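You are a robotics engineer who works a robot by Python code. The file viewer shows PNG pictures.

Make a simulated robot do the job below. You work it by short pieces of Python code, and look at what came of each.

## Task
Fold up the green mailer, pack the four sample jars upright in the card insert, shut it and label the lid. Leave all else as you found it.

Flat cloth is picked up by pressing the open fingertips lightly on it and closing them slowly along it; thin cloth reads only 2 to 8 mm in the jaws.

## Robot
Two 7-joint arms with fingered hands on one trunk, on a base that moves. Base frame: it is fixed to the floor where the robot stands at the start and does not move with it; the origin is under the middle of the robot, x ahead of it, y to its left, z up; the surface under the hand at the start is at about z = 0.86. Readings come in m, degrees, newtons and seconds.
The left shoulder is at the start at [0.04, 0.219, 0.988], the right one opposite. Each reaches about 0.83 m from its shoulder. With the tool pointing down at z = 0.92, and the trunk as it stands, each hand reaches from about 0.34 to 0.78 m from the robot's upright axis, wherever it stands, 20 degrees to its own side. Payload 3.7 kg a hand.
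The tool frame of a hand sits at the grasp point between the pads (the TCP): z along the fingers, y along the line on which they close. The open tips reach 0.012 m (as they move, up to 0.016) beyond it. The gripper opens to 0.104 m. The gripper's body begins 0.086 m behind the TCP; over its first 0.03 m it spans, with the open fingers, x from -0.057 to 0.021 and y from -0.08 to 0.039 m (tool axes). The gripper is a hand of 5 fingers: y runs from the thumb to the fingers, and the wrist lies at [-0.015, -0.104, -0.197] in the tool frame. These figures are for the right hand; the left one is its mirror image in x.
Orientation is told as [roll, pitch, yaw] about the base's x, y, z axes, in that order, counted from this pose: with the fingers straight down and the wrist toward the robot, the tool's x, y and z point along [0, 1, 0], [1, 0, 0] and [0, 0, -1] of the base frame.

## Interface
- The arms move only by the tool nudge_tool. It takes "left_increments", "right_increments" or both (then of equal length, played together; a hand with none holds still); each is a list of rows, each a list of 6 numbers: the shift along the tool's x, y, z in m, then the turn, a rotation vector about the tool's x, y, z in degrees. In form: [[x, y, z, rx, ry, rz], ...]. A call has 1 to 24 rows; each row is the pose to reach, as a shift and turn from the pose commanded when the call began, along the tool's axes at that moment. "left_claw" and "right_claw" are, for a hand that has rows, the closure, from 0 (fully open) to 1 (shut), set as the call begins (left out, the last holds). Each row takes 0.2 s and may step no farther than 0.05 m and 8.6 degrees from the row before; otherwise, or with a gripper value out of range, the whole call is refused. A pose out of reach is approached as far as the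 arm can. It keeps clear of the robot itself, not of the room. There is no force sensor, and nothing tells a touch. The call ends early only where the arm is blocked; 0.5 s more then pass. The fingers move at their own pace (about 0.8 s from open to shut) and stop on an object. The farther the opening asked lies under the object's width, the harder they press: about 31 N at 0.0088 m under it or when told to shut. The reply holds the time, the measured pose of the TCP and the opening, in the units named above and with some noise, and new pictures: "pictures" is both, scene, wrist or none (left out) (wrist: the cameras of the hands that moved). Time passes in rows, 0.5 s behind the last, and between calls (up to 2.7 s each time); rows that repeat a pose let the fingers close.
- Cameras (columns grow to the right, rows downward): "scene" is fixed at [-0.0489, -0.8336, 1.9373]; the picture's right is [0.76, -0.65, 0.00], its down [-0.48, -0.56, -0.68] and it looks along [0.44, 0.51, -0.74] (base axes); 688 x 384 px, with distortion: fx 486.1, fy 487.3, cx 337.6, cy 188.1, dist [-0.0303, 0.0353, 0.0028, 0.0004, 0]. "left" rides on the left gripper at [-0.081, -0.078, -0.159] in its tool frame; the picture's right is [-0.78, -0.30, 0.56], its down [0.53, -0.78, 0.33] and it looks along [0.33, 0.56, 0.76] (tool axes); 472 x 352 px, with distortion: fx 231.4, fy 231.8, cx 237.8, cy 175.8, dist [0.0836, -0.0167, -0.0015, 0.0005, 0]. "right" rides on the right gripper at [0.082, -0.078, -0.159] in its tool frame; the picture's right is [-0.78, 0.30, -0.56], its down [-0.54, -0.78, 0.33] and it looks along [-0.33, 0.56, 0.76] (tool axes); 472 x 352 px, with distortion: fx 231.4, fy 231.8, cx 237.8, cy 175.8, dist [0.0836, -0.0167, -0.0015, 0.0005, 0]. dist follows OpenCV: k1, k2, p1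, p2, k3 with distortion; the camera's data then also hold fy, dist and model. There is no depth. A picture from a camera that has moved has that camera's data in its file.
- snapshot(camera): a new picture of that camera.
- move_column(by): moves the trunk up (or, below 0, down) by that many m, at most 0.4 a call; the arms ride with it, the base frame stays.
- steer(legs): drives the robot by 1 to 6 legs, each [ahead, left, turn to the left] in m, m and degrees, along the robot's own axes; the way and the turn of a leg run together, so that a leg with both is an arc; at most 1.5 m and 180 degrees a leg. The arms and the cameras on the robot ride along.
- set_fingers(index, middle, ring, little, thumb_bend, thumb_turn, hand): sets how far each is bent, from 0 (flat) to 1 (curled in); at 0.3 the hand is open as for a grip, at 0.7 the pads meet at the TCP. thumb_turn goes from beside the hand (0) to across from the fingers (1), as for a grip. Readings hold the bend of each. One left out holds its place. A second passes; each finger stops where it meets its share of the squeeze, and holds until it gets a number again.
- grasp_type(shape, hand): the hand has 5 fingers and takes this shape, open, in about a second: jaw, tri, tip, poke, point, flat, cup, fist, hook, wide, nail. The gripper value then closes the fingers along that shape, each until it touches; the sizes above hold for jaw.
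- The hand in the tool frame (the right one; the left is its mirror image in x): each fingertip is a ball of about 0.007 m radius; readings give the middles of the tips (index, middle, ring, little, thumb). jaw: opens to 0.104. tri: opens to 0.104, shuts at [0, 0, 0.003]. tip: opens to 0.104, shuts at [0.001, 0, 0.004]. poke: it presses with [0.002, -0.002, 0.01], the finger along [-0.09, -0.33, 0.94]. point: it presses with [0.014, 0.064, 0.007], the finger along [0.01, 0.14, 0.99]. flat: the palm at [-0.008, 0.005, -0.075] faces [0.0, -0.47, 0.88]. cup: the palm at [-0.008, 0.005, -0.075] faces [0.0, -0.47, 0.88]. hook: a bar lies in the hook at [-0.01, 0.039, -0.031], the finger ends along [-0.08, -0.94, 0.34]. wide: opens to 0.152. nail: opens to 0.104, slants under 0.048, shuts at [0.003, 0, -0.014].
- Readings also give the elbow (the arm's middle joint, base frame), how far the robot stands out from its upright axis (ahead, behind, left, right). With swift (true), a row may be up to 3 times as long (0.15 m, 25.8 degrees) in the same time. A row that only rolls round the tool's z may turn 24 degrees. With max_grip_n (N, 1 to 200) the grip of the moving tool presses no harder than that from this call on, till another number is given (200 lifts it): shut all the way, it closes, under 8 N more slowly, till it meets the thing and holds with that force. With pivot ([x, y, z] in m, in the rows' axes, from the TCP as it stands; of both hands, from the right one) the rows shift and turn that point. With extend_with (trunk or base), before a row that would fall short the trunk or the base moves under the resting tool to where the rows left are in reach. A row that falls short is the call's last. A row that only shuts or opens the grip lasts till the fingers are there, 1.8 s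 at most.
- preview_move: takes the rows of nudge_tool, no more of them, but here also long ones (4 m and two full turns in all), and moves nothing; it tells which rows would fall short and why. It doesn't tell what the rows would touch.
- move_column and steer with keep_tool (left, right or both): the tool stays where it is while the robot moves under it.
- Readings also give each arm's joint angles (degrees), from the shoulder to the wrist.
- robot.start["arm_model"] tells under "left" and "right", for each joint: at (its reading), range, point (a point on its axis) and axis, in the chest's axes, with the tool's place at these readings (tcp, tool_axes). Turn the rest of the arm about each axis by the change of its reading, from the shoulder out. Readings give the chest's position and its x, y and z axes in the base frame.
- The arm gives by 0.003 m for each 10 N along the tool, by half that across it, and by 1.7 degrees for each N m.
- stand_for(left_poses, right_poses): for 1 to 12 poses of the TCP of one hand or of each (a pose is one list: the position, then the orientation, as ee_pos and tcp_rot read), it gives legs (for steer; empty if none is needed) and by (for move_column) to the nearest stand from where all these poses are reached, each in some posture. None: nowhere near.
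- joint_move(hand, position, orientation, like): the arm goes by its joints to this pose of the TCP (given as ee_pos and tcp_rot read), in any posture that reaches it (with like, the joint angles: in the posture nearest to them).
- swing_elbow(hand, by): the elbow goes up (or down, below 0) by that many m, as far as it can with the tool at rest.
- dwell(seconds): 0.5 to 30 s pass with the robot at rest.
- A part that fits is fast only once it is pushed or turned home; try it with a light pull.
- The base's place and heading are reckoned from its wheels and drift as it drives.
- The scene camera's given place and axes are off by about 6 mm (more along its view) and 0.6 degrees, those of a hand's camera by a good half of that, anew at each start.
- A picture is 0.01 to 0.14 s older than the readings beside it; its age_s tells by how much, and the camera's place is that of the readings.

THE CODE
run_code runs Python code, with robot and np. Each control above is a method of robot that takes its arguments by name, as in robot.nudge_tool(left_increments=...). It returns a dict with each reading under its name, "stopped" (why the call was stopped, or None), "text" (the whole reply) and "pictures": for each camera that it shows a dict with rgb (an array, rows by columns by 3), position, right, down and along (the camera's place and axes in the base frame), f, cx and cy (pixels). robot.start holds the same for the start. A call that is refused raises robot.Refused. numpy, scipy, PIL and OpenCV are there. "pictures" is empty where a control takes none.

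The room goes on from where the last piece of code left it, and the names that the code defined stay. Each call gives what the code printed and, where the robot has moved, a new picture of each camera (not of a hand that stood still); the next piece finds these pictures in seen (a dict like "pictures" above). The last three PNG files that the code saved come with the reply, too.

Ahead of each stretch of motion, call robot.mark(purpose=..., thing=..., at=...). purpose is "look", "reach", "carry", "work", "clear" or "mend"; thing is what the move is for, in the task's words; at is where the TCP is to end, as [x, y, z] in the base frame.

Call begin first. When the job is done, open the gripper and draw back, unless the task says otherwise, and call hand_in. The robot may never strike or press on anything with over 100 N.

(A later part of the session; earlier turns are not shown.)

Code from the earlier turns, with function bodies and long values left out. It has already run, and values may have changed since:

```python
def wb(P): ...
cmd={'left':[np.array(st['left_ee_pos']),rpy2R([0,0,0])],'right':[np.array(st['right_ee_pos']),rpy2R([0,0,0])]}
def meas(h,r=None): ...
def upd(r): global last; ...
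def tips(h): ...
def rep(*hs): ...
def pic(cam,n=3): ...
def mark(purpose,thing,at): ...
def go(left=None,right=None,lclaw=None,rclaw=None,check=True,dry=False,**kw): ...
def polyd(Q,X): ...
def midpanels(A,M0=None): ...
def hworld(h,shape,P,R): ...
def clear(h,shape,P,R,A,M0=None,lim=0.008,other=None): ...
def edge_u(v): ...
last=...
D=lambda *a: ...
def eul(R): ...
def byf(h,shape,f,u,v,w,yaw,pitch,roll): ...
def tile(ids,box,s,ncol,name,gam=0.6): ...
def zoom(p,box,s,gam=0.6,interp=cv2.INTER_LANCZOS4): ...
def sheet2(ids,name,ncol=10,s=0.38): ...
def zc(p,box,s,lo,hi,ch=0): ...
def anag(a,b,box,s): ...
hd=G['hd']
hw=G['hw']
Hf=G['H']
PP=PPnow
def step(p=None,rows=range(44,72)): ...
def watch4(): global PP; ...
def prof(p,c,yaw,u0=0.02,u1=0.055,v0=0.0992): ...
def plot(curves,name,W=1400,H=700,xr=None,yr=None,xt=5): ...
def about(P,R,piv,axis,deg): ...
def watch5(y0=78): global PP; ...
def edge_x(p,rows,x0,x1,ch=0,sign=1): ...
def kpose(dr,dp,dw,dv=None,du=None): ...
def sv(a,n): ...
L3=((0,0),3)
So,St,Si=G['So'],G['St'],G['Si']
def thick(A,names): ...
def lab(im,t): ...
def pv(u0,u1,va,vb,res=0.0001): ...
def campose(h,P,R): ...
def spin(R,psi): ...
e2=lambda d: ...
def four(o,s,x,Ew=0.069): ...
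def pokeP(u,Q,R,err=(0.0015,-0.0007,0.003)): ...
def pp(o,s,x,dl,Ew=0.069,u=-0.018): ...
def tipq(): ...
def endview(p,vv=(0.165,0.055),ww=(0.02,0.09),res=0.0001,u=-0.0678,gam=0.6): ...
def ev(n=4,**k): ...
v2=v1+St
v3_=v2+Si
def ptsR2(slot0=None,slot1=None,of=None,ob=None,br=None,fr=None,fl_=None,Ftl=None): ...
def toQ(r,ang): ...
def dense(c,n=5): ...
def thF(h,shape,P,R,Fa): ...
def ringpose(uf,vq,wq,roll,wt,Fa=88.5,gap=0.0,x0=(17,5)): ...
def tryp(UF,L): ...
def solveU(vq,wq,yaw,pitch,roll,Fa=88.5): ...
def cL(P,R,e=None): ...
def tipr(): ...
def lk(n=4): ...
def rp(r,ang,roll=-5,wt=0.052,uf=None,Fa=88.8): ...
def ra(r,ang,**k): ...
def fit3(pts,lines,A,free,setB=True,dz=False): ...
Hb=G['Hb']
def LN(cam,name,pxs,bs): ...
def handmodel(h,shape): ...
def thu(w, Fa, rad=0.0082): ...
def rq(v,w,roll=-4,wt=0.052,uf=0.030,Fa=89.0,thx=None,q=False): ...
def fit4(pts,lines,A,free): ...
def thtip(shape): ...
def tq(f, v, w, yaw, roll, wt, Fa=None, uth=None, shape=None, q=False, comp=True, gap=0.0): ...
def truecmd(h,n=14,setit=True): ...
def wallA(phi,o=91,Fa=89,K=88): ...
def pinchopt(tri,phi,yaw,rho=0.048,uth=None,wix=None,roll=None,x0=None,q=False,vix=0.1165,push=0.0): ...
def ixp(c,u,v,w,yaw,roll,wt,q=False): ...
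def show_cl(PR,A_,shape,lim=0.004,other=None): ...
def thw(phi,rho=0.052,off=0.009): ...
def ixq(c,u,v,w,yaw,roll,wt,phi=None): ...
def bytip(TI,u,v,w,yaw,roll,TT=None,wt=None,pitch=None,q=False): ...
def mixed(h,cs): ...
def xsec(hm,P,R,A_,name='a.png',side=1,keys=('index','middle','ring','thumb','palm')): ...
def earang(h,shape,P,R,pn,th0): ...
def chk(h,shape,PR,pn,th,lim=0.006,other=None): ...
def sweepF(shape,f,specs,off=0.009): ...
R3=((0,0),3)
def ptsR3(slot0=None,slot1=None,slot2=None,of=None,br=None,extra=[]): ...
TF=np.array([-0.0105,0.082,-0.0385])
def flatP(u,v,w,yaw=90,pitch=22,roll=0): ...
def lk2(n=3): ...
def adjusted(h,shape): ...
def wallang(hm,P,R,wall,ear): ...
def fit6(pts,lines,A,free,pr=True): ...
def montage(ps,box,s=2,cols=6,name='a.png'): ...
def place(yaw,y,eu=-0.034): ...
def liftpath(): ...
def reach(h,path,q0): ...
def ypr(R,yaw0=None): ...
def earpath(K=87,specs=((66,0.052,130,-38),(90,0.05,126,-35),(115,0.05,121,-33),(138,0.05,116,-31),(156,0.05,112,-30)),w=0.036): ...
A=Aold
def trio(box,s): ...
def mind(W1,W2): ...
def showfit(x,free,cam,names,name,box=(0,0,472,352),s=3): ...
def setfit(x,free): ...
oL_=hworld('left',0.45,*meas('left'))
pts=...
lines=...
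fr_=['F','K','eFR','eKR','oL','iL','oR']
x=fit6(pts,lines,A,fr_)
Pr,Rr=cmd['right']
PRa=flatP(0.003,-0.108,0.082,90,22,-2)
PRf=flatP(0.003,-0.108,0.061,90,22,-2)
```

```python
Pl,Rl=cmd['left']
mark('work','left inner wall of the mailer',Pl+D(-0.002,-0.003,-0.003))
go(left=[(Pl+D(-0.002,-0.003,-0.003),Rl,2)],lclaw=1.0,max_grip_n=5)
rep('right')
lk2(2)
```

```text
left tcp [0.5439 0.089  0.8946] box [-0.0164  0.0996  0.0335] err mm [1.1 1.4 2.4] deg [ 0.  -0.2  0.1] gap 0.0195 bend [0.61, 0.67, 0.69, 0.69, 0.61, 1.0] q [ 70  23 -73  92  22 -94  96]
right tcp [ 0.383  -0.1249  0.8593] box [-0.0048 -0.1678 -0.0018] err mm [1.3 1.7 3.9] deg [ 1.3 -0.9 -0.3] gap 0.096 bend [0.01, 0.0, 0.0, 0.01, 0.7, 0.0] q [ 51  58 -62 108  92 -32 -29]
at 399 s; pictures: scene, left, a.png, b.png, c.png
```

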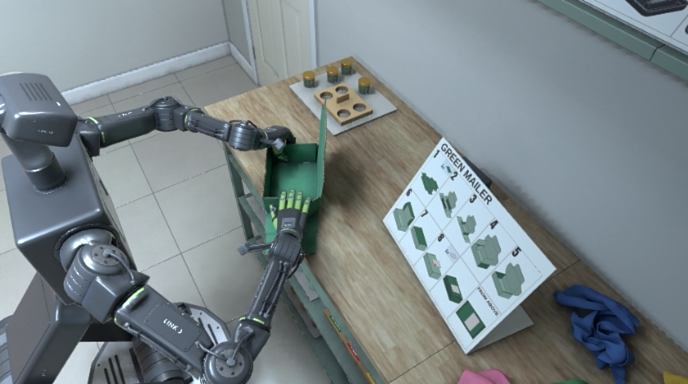

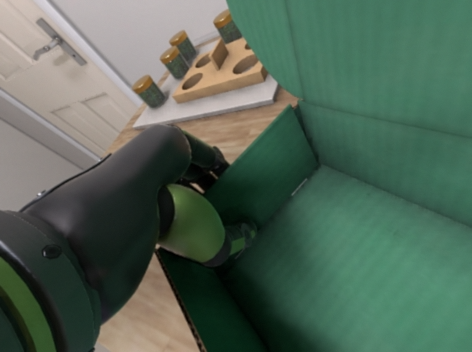

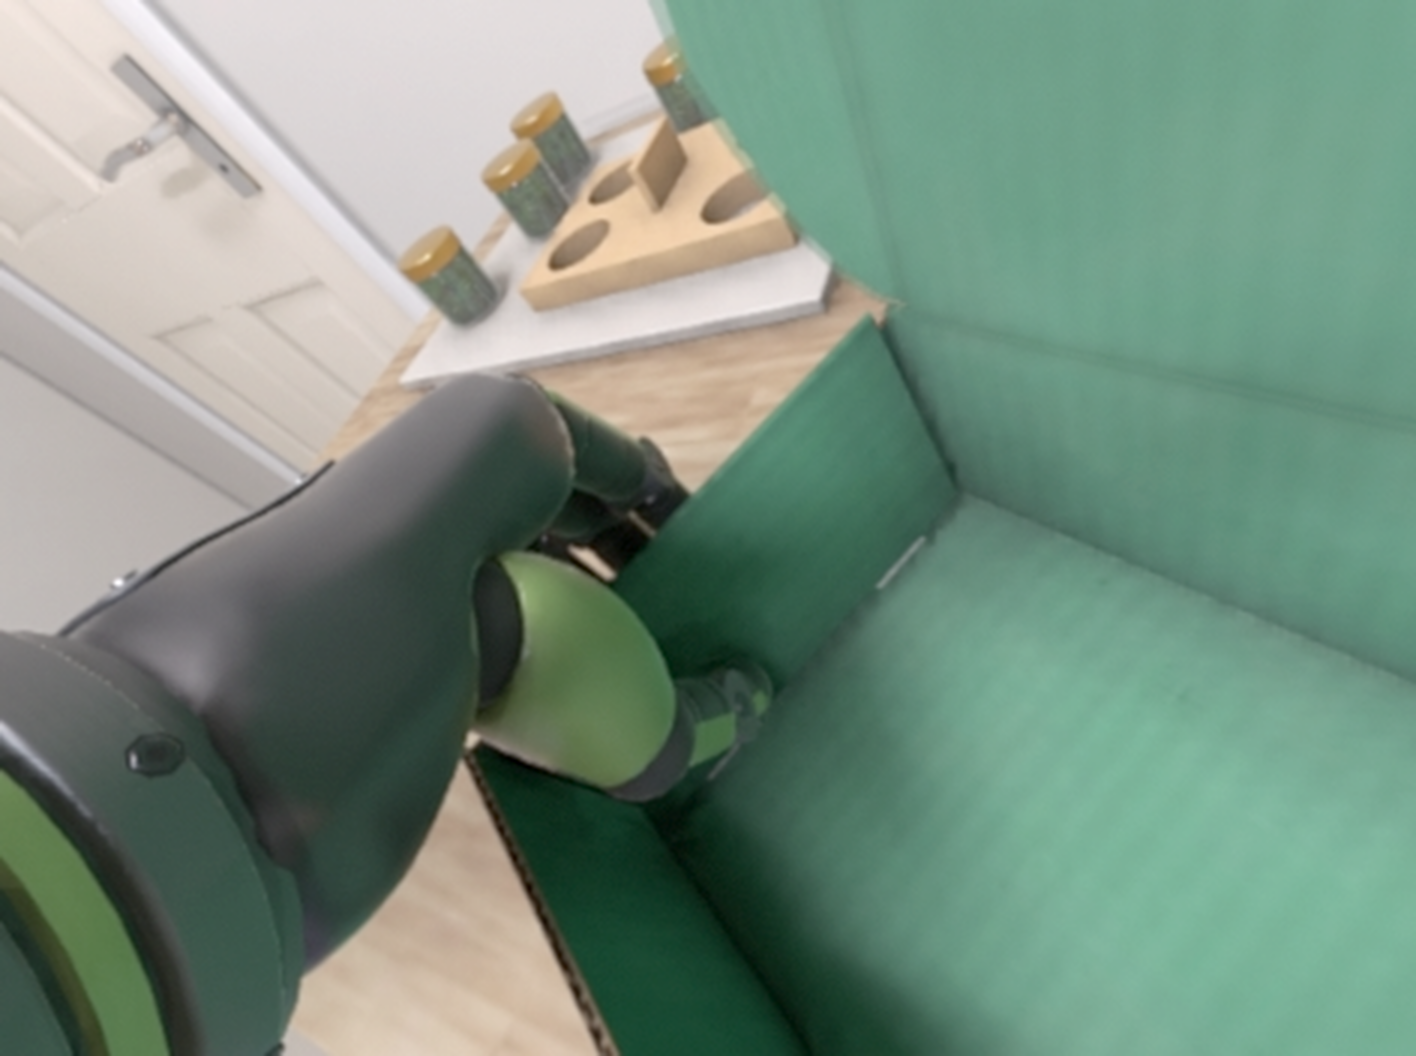

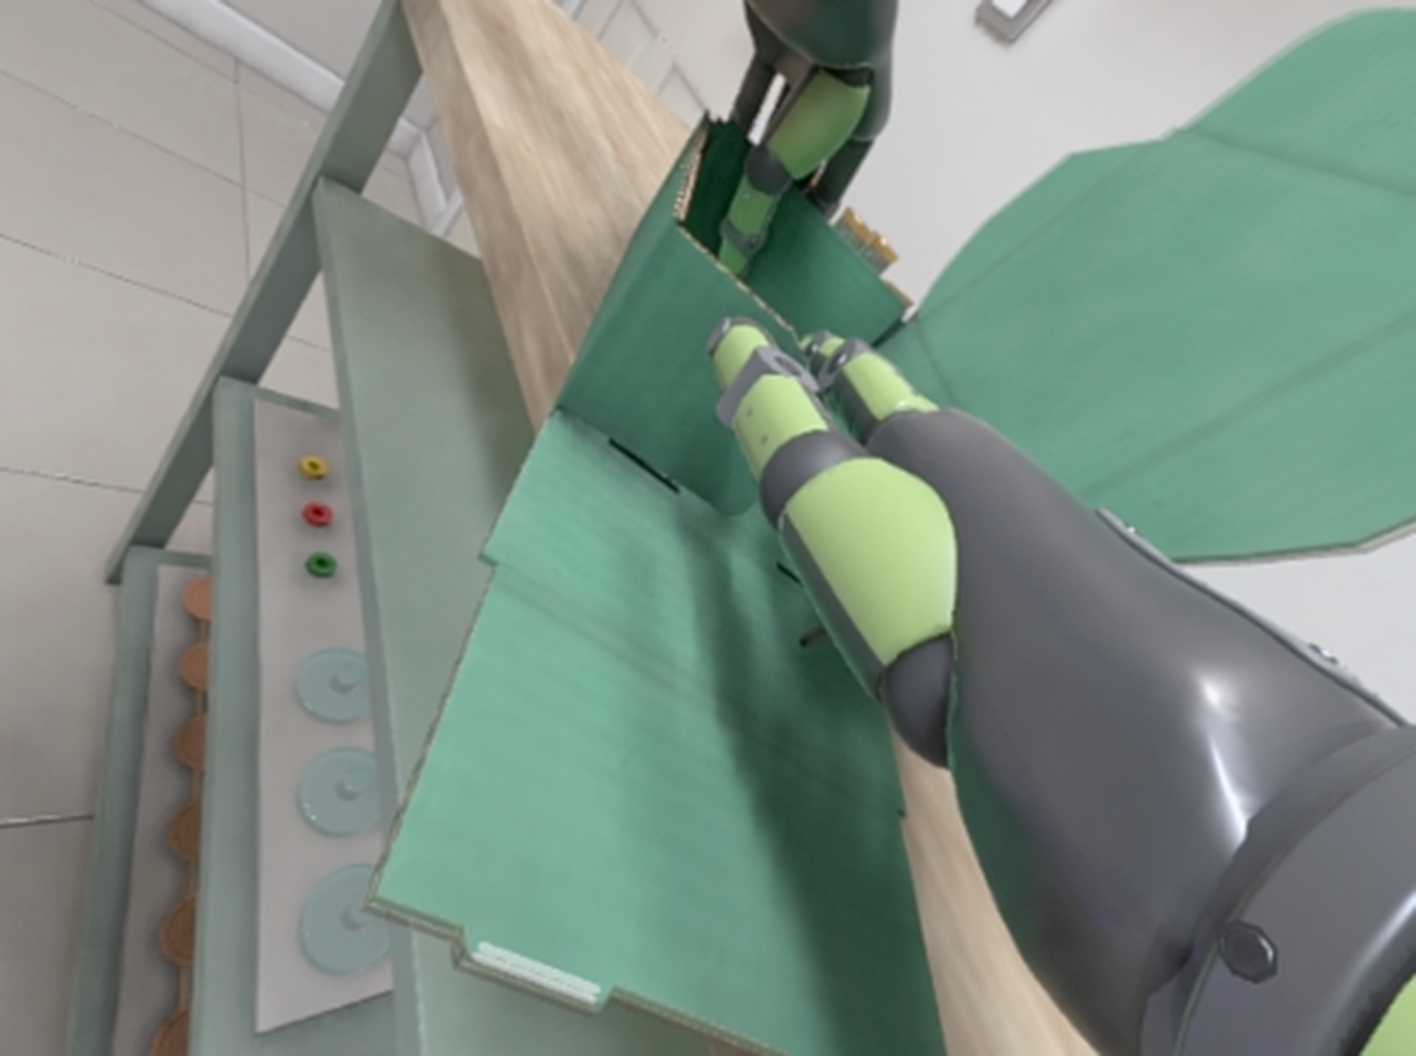

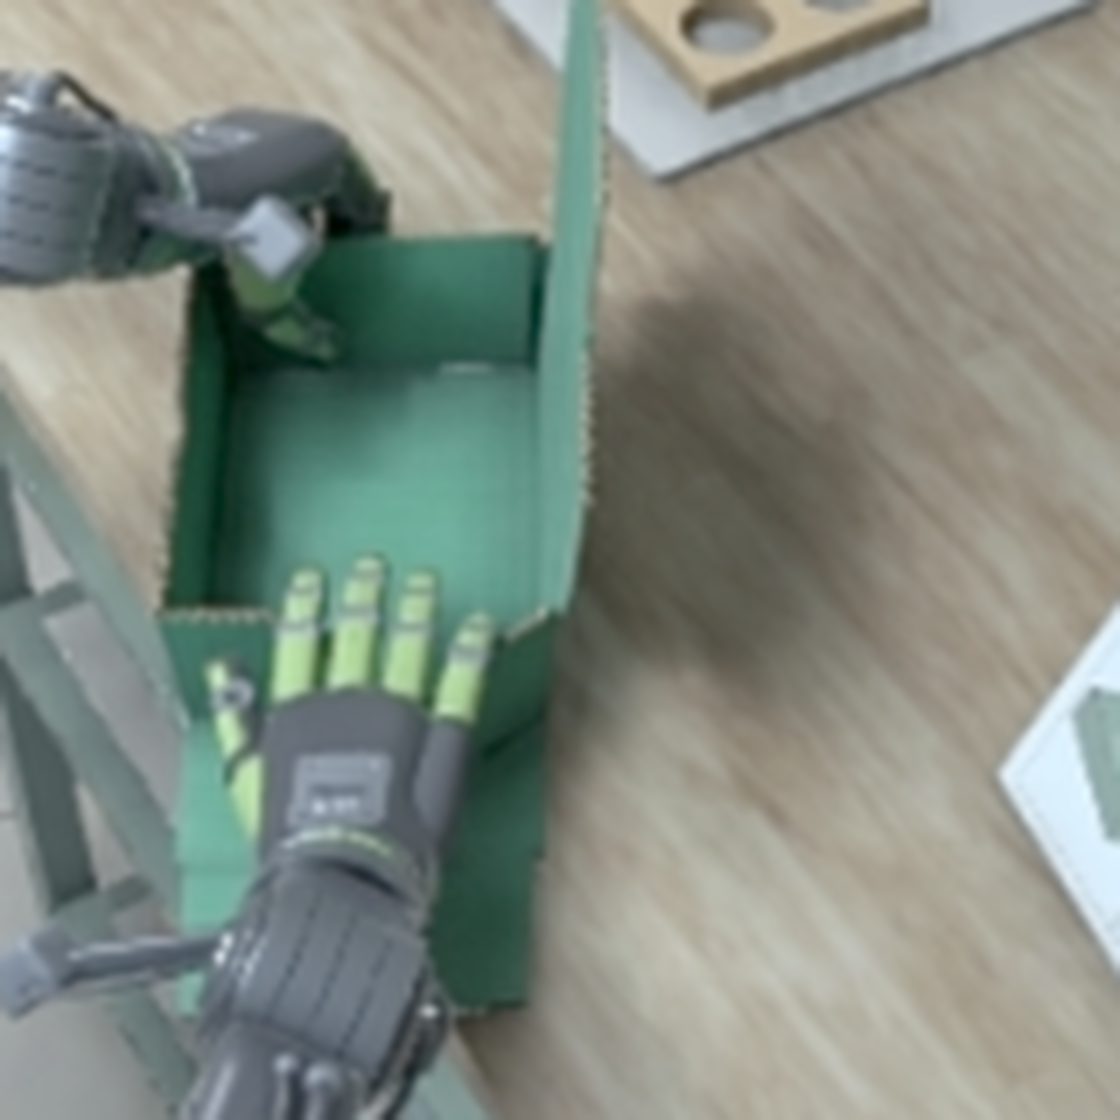

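```python
Pl,Rl=cmd['left']
mark('work','left inner wall of the mailer',Pl+D(-0.002,0,0.001))
go(left=[(Pl+D(-0.002,0.0,0.001),Rl,3)],lclaw=1.0,max_grip_n=200)
rep('right')
lk2(1); print(np.round([wb(t) for t in tips('left')],4))
```

```text
left tcp [0.5403 0.0894 0.8934] box [-0.0194  0.0976  0.0323] err mm [ 0.1 -0.5  0.2] deg [-0.  -0.1  0.1] gap 0.0083 bend [0.66, 0.71, 0.71, 0.71, 0.65, 1.0] q [ 70  23 -73  92  22 -95  96]
right tcp [ 0.3814 -0.1246  0.8596] box [-0.0063 -0.1686 -0.0015] err mm [-0.1  0.9  4.2] deg [ 1.  -0.2 -0.3] gap 0.096 bend [0.01, 0.0, 0.0, 0.0, 0.7, 0.0] q [ 51  58 -62 108  92 -32 -28]
[[-0.0084  0.1073  0.0327]
 [-0.0271  0.1075  0.0281]
 [-0.0406  0.1149  0.0278]
 [-0.0556  0.1218  0.0378]
 [-0.0212  0.09    0.0299]]
at 400 s; pictures: scene, right, left, a.png, b.png, c.png
```

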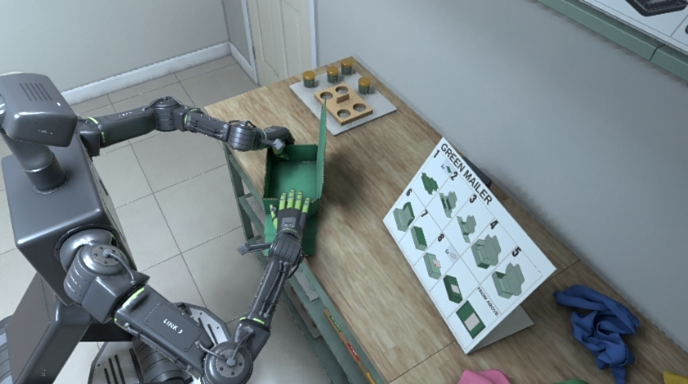

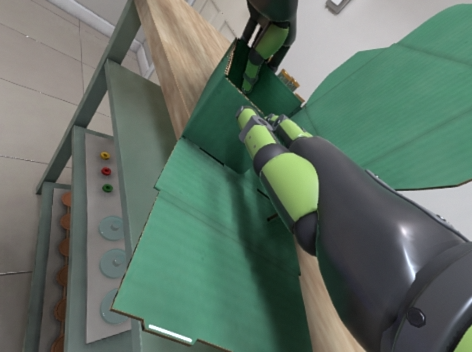

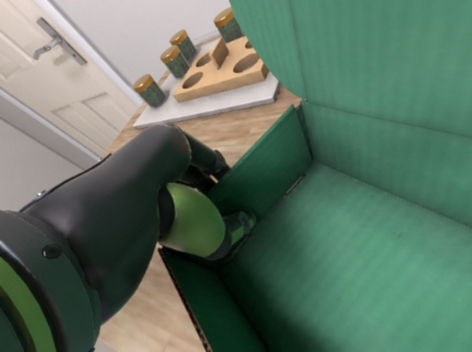

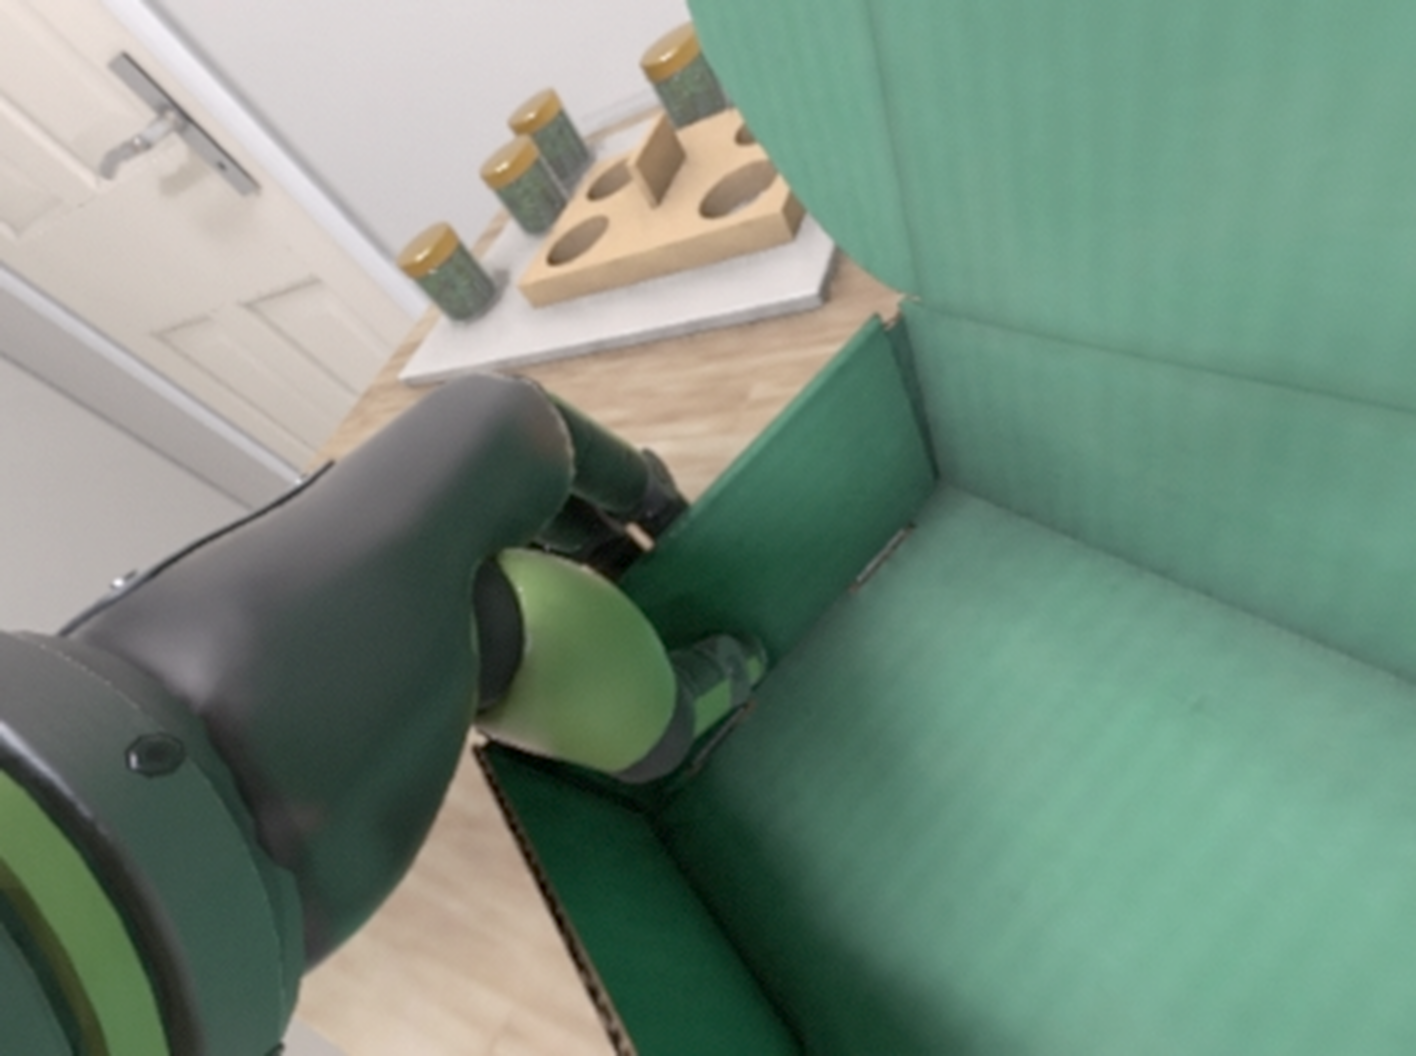

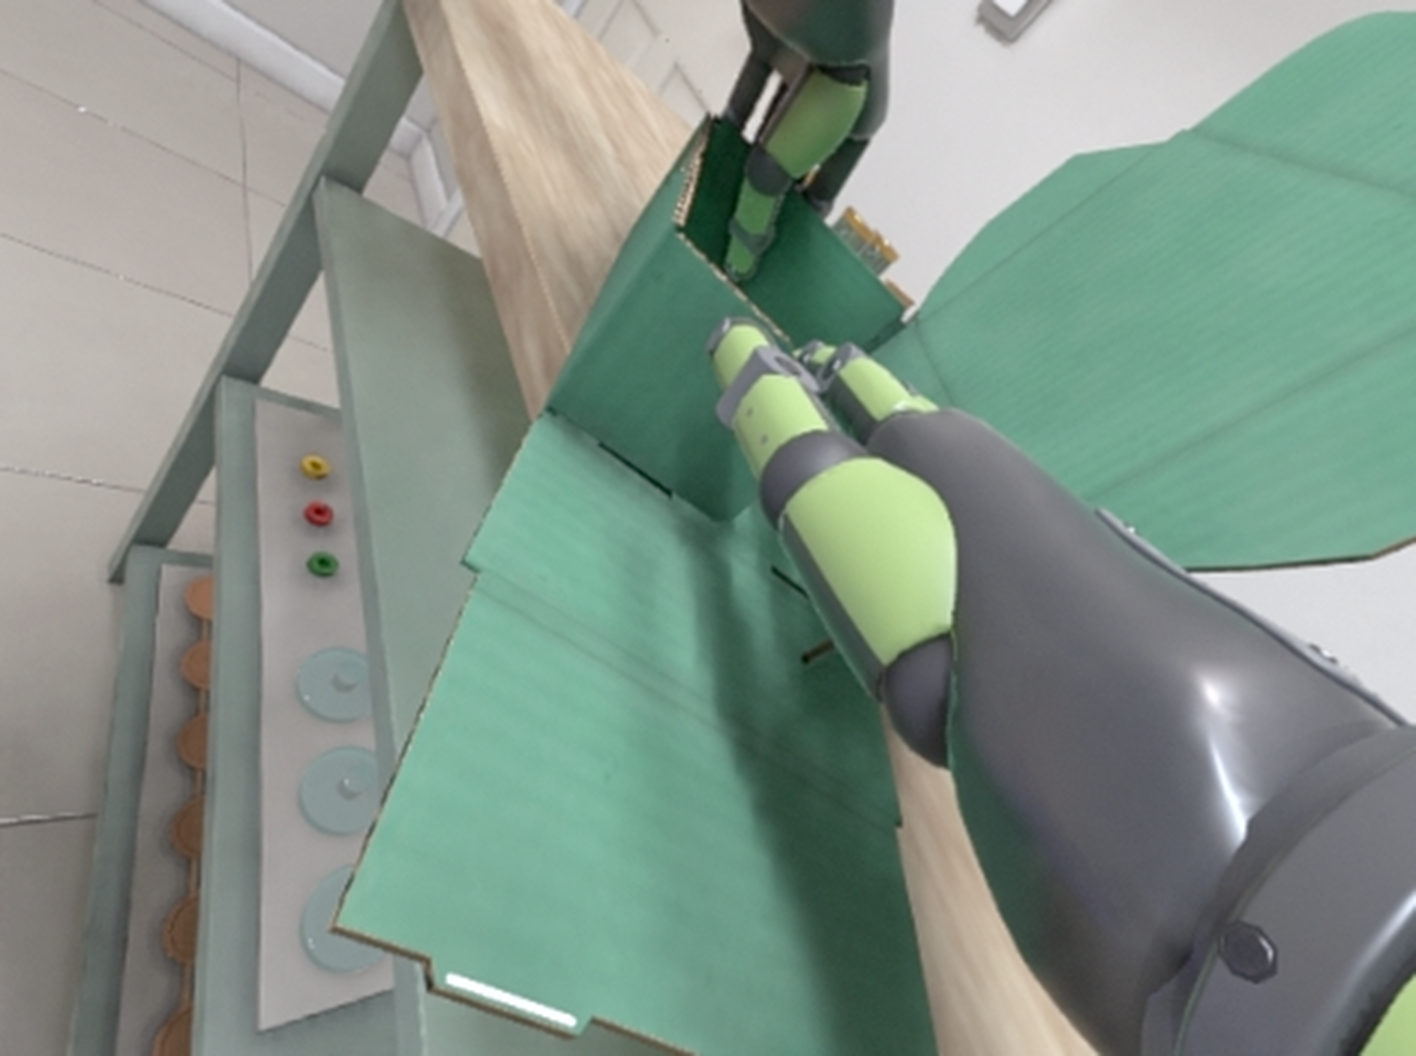

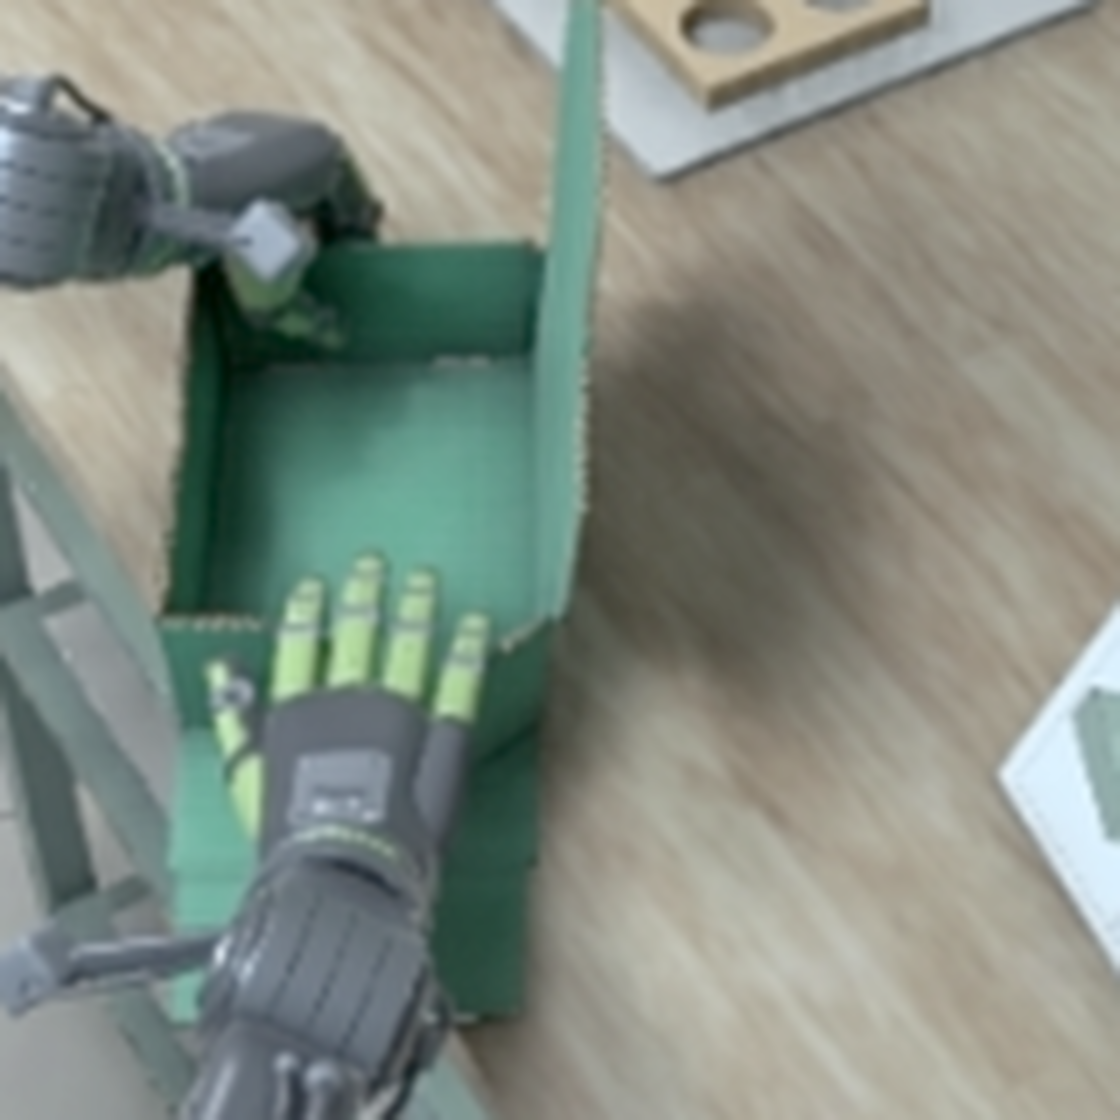

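```python
PP['left']=pic('left',10); PP['right']=pic('right',4); Lref=PP['left']
pts=ptsR3(slot0=(599,445),slot1=(672,497),slot2=(773,568),of=(463,562))+[('right','oR',0.0722,-hw-So,0,(901,826),R3),('right','iR',-0.0652,-v3_,0,(335,926),R3),
 ('left','K',hd+Hb,0.0965,0,(920,300),L3),('left','base',0.053,0.0989,0,(917,526),L3),('left','base',0.023,0.0989,0,(855,594),L3),('left','base',-0.023,0.0989,0,(755,705),L3),('left','base',-0.053,0.0989,0,(692,775),L3),('left','F',-hd-Hf,0.1037,-0.0015,(479,749),L3),
 ('right','F',-hd-0.065,-0.1037,-0.003,(675,231),R3),('right','eFR',-hd-0.0039,-0.1715,-0.003,(724,522),R3),('right','eKR',hd+0.0039,-0.1715,-0.0015,(805,660),R3)]
lines=[LN('left','Kbot',[(1050,528),(1200,594),(1400,681)],L3),LN('left','Ktop',[(1000,322),(1200,366),(1400,409)],L3),LN('left','Fbot_in',[(690,875),(750,965),(805,1045)],L3),LN('left','Ftop',[(525,840),(578,945),(626,1045)],L3)]
A.update(oL=90,sL=88,iL=92)
fr_=['F','K','eFR','eKR','oR']; x=fit6(pts,lines,A,fr_); setfit(x,fr_[:4])
print(np.round([wb(t) for t in tips('left')],4),np.round(campose('left',*meas('left')),3))
sv(np.hstack([zoom(Lref,(275,150,325,210),14,0.5),zoom(Lref,(210,220,260,280),14,0.4)]),'a.png'); sv(zoom(Lref,(260,80,330,150),14,0.6),'b.png')
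oL_=hworld('left',0.93,*meas('left'))
res=[]
for sh,f in (('flat','middle'),):
  for u in (0.025,0.035,0.045):
    for yaw in (55,65,75,85):
      for pitch in (20,10,0,-10):
        for roll in (-30,-15,0,15):
            P,R=byf('right',sh,f,u,0.1,0.0755,yaw,pitch,roll); W=hworld('right',sh,P,R)
            d1=mind(W,oL_); cl=[c for c in clear('right',sh,P,R,A,lim=0.02) if not(c[1].startswith(f) and c[2] in('sL','iL','oL','eKL','eFL'))]
            d2=cl[0][0]/1000 if cl else 0.02
            res.append((round(min(d1,d2+0.004),4),round(d1,3),cl[:2],u,yaw,pitch,roll))
for r in sorted(res,reverse=True)[:8]: print(r)
```

```text
d(uvw) [-3.  -5.2  0.9] rot [ 0.86 -0.71  0.38] {'F': np.float64(87.5), 'K': np.float64(82.6), 'eFR': np.float64(90.4), 'eKR': np.float64(44.8), 'oR': np.float64(-0.9)} [1.6 1.4 1.1 1.5 2.9 0.3 1.8 1.1 0.6 0.7 2.3 1.2 2.4 1.4 1.5] [ 0.1 -0.1 -0.3 -0.  -0.3 -0.5  0.9  0.3  0.3 -0.2 -0.4 -0.8]
B [ 4.877e-01 -5.000e-04  8.611e-01] -39.0
[[-0.0047  0.1125  0.0327]
 [-0.0234  0.1128  0.0281]
 [-0.0368  0.1204  0.0278]
 [-0.0518  0.1274  0.0378]
 [-0.0176  0.0953  0.0299]] [-0.02  -0.019  0.184]
(np.float64(0.0035), np.float64(0.004), [(3, 'little7', 'lid'), (3, 'wrist1', 'tuck')], 0.025, 85, 0, 15)
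(0.002, np.float64(0.007), [(-2, 'index7', 'iL'), (-2, 'index7', 'sL')], 0.045, 85, 10, -30)
(0.002, np.float64(0.002), [(-2, 'little7', 'lid'), (-1, 'little7', 'K')], 0.035, 75, 20, 15)
(np.float64(0.0019), np.float64(0.002), [(-1, 'index7', 'iL'), (-1, 'index7', 'sL')], 0.035, 85, 20, -15)
(np.float64(0.0018), np.float64(0.002), [(4, 'index7', 'iL'), (4, 'index7', 'sL')], 0.025, 85, 20, 0)
(np.float64(0.0017), np.float64(0.002), [(2, 'wrist1', 'tuck'), (4, 'little7', 'lid')], 0.025, 85, -10, 15)
(np.float64(0.0016), np.float64(0.002), [(-1, 'little7', 'lid'), (2, 'little7', 'K')], 0.035, 75, 10, 15)
(0.001, np.float64(0.006), [(-3, 'wrist1', 'fR'), (2, 'little7', 'lid')], 0.025, 85, 10, 15)
at 400 s; pictures: a.png, b.png
```

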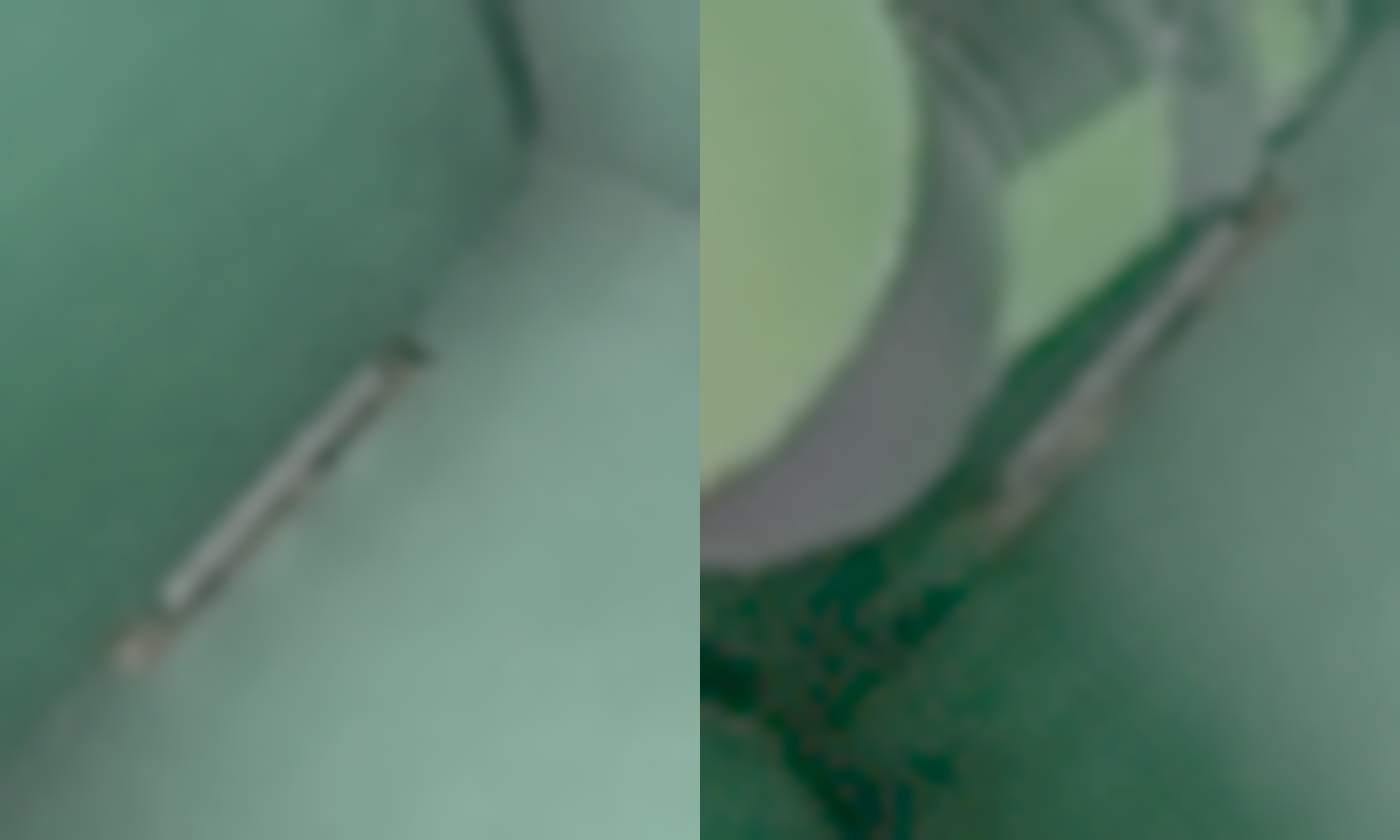

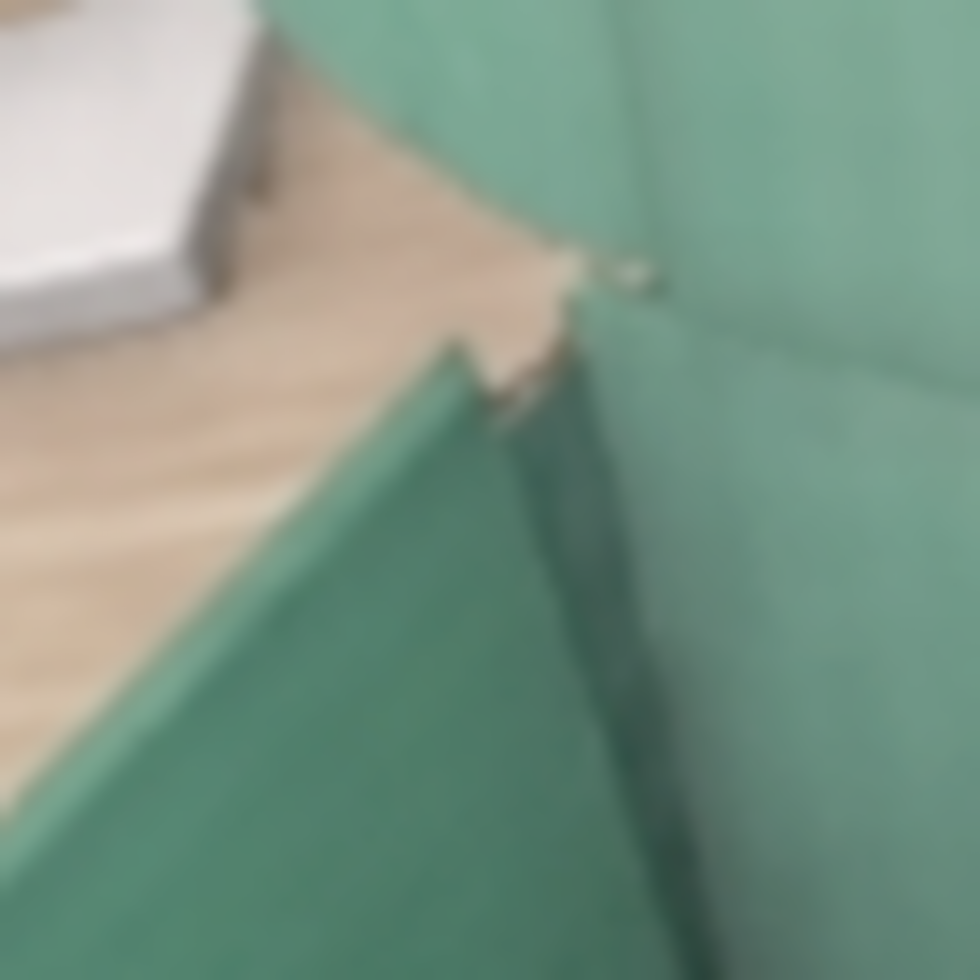

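```python
Pl,Rl=cmd['left']; Pr,Rr=cmd['right']
mark('work','left inner wall of the mailer, pressed down into its slots',Pl+[0,0,-0.011])
go(left=[(Pl+[0,0,-0.005],Rl,1),(Pl+[0,0,-0.011],Rl,2)],right=[(Pr+[0,0,0.002],Rr,1),(Pr+D(0,0.01,0.035),Rr,2)])
print(np.round([wb(t) for t in tips('left')],4))
PP['left']=pic('left',10); PP['right']=pic('right',3)
sv(np.hstack([zoom(Lref,(195,80,335,290),5,0.5),zoom(PP['left'],(195,80,335,290),5,0.5)]),'a.png'); sv(zoom(PP['right'],(0,0,472,352),3,0.7),'b.png')
```

```text
left tcp [0.5414 0.0894 0.8921] box [-0.0149  0.1036  0.031 ] err mm [1.  0.1 9.9] deg [ 0.2 -0.6  0.1] gap 0.0065 bend [0.66, 0.71, 0.71, 0.71, 0.66, 1.0] q [ 70  23 -73  92  21 -94  96]
right tcp [ 0.388  -0.1176  0.8907] box [-0.0036 -0.1538  0.0296] err mm [0.6 0.5 0.3] deg [ 0.2 -0.  -0.3] gap 0.0006 bend [0.0, 0.0, 0.0, 0.0, 0.7, 0.0] q [ 55  57 -62 108  90 -37 -23]
[[-0.0025  0.1122  0.0311]
 [-0.0234  0.1128  0.0268]
 [-0.0356  0.1199  0.0263]
 [-0.0524  0.1267  0.0354]
 [-0.0171  0.0952  0.0288]]
at 402 s; pictures: scene, right, a.png, b.png
```

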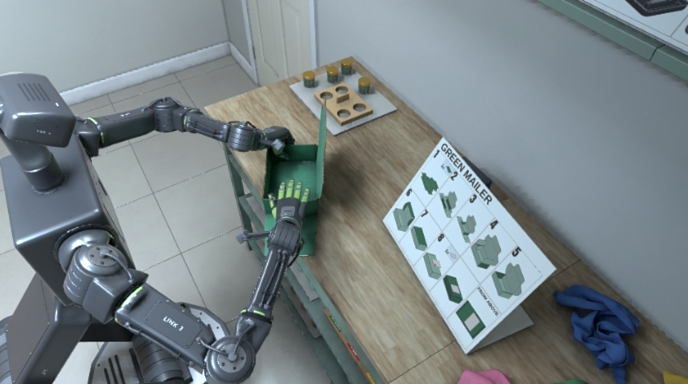

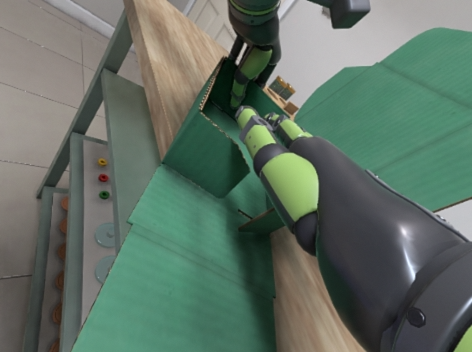

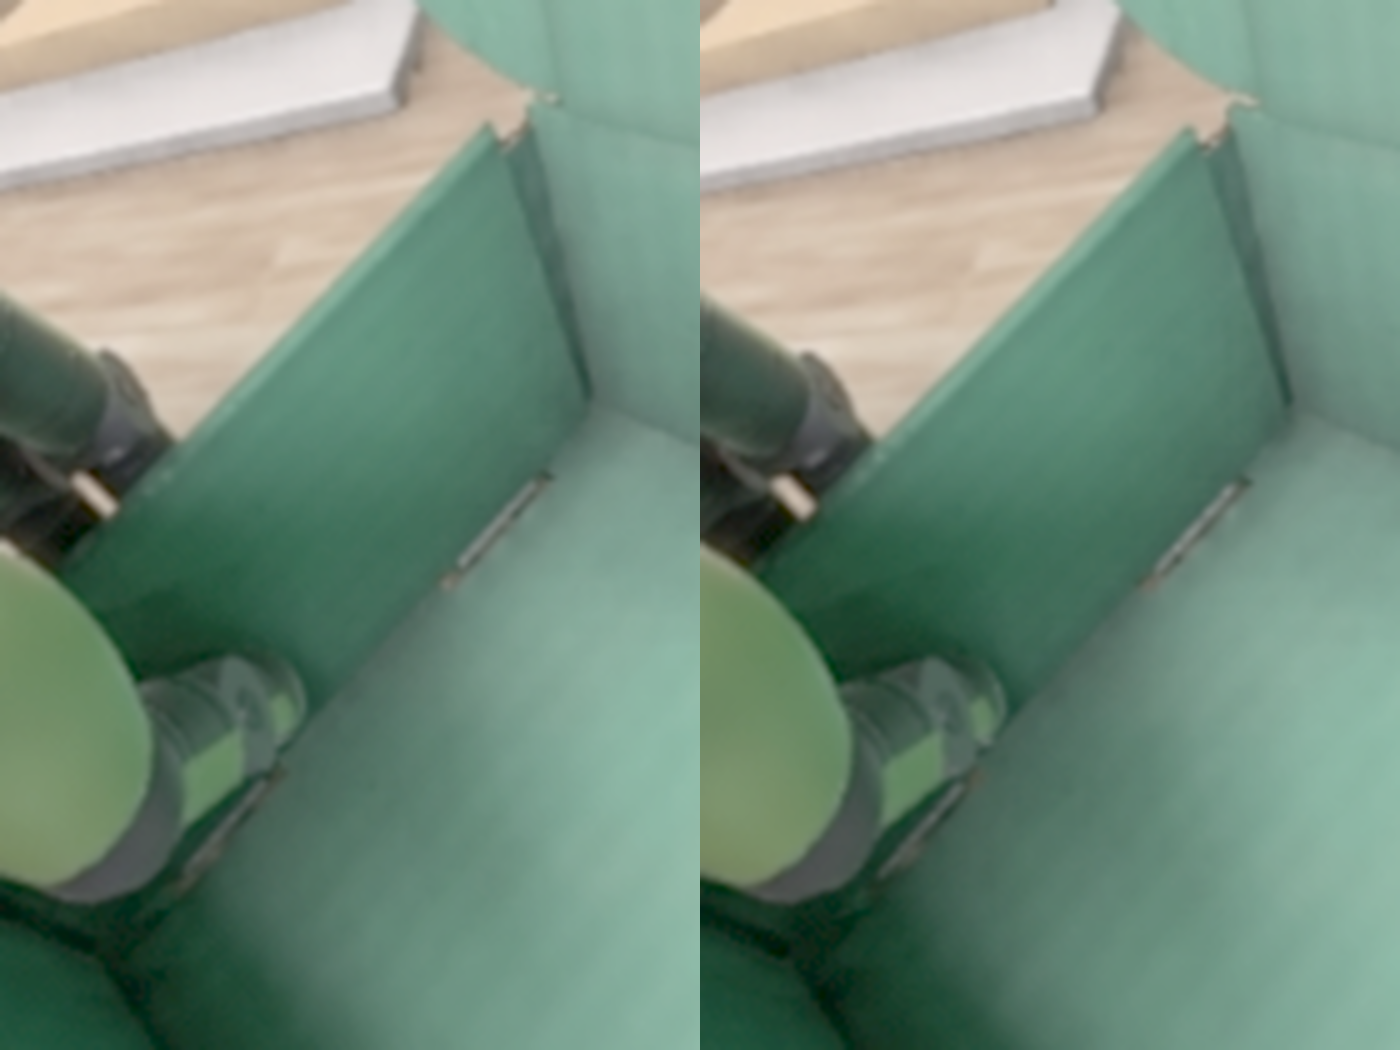

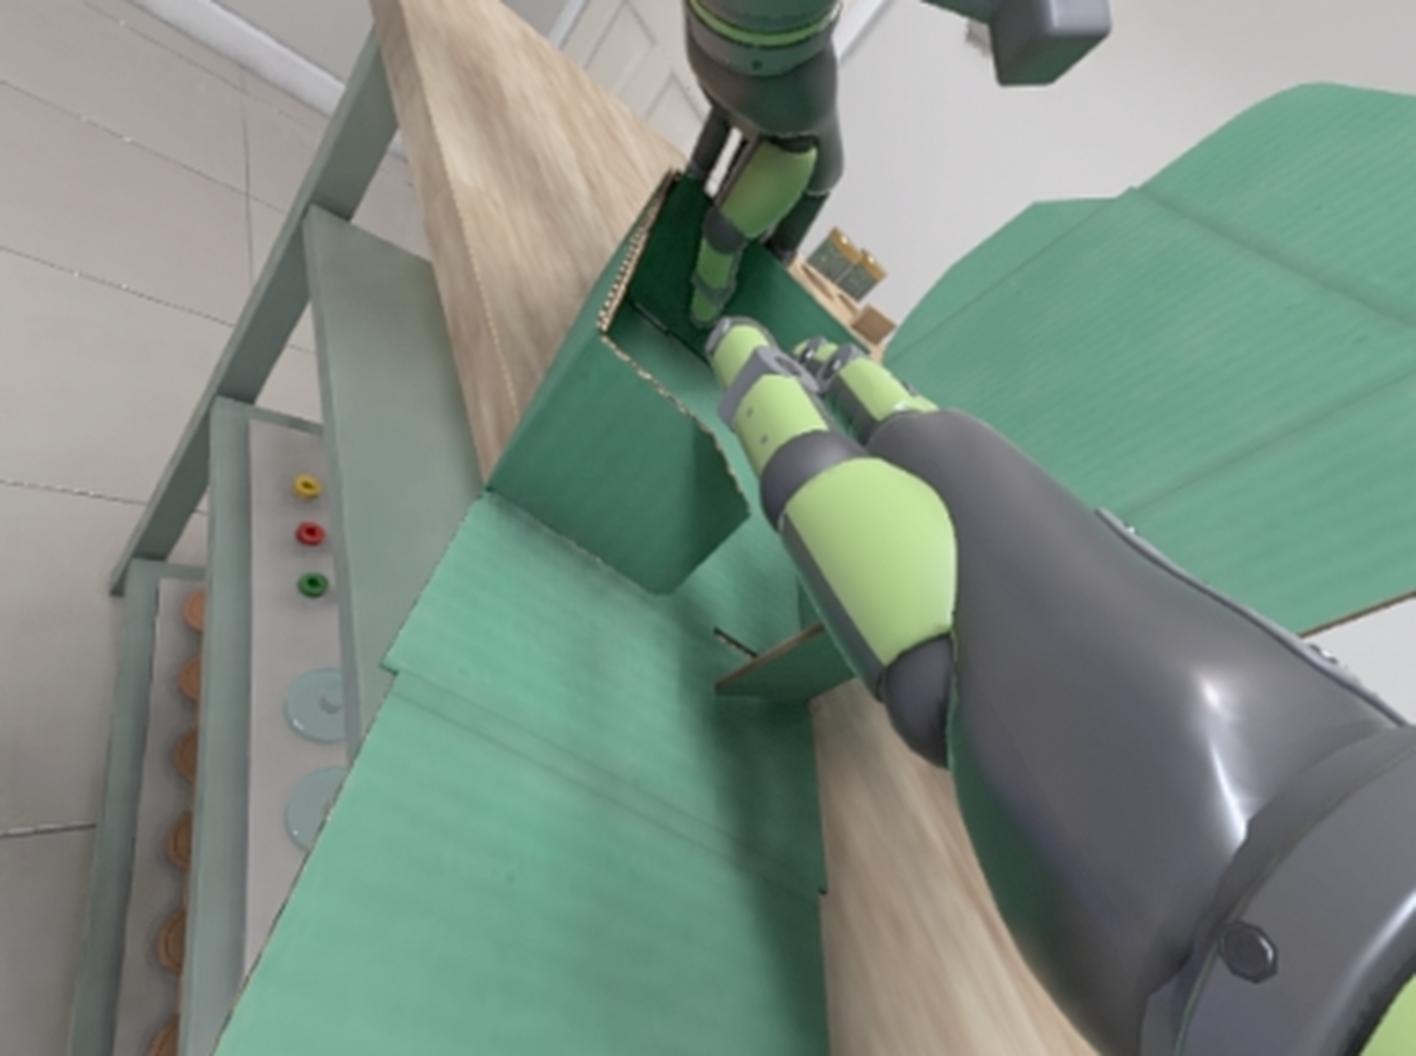

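```python
from scipy.optimize import minimize
oL_=hworld('left',0.93,*meas('left')); A.update(K=83,F=87,eKR=55,eFR=85)
def pairs(W1,W2):
    o=[]
    for k,a in W1.items():
        for n,b in W2.items():
            d=np.linalg.norm(a[:,None,:3]-b[None,:,:3],axis=2)-a[:,None,3]-b[None,:,3]; i,j=np.unravel_index(d.argmin(),d.shape); o.append((round(float(d.min())*1000,1),k+str(i),n+str(j)))
    return sorted(o)
pn=midpanels(A); pn87=midpanels(dict(A,K=87))
def score(x,sh='flat',f='middle',pr=False):
    u,yaw,pitch,roll=x; P,R=byf('right',sh,f,u/1000,0.1,0.0755,yaw,pitch,roll); W=hworld('right',sh,P,R)
    p=pairs(W,oL_); d=[p[0][0]-2]; nm=[p[0]]
    for k,v in W.items():
        for n in ('K','lid','fL','fR','tuck','F','eKR','eFR','iL','sL'):
            if n in('iL','sL') and k in('middle','index','ring'):
                if k==f: continue
                dd=(polyd(pn87[n],v[:,:3])-v[:,3]-0.0015).min()*1000+5
            else: dd=(polyd(pn87[n],v[:,:3])-v[:,3]-0.0015).min()*1000+(4 if n in('lid','fL','fR','tuck','K') else 0)
            d.append(dd); nm.append((round(dd,1),k,n))
    if pr: print(np.round(x,1),p[:3],sorted(nm)[:4],reach('right',[(P,R)],last['right_joint angles']))
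    d=np.array(d); return np.log(np.exp(-d/1.0).sum())
for x0 in ([30,85,20,0],[30,90,5,10],[40,90,15,-25],[30,95,25,5]):
    s_=minimize(score,x0,method='Nelder-Mead',options=dict(maxfev=150,initial_simplex=np.array([x0]+[np.array(x0)+5*e for e in np.eye(4)],float))); score(s_.x,pr=True)
print({k:np.round(v,3).tolist() for k,v in handmodel('right','flat').items() if k in('wrist','cam')})
```

```text
[ 27.7 126.8 -16.9 -68.1] [(21.3, 'wrist0', 'cam0'), (21.4, 'palm18', 'cam0'), (25.2, 'middle7', 'index3')] [(np.float64(16.8), 'index', 'iL'), (np.float64(18.3), 'index', 'sL'), (np.float64(20.7), 'palm', 'lid'), (np.float64(21.0), 'thumb', 'lid')] ('49', array([ 72,  27, -72,  84,  54, -37, -70]))
[ 22.  124.4 -11.4 -61.1] [(19.9, 'wrist0', 'cam0'), (20.9, 'middle7', 'index3'), (22.2, 'palm18', 'cam0')] [(np.float64(16.5), 'index', 'iL'), (np.float64(17.8), 'index', 'sL'), (19.9, 'wrist0', 'cam0'), (np.float64(22.8), 'palm', 'lid')] ('49', array([ 71,  26, -71,  85,  55, -40, -62]))
[ 38.9 122.6 -15.6 -66.1] [(20.5, 'wrist0', 'cam0'), (26.0, 'palm18', 'cam0'), (34.3, 'middle7', 'index4')] [(np.float64(16.7), 'index', 'iL'), (np.float64(18.1), 'index', 'sL'), (np.float64(18.7), 'palm', 'lid'), (np.float64(19.4), 'thumb', 'lid')] ('49', array([ 72,  26, -72,  84,  49, -39, -62]))
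[ 25.8 103.7  26.   17.6] [(23.7, 'middle7', 'index3'), (26.1, 'index7', 'thumb5'), (28.6, 'index7', 'index2')] [(np.float64(-9.6), 'palm', 'lid'), (np.float64(-7.4), 'thumb', 'lid'), (np.float64(-7.1), 'ring', 'lid'), (np.float64(-0.7), 'ring', 'iL')] ('23', array([ 69,   5, -40,  26, 103, -79, -69]))
{'wrist': [[-0.015, -0.065, -0.145, 0.036], [-0.015, -0.104, -0.197, 0.05]], 'cam': [[0.086, -0.085, -0.168, 0.022]]}
at 402 s; pictures: none, as the robot has not moved
```

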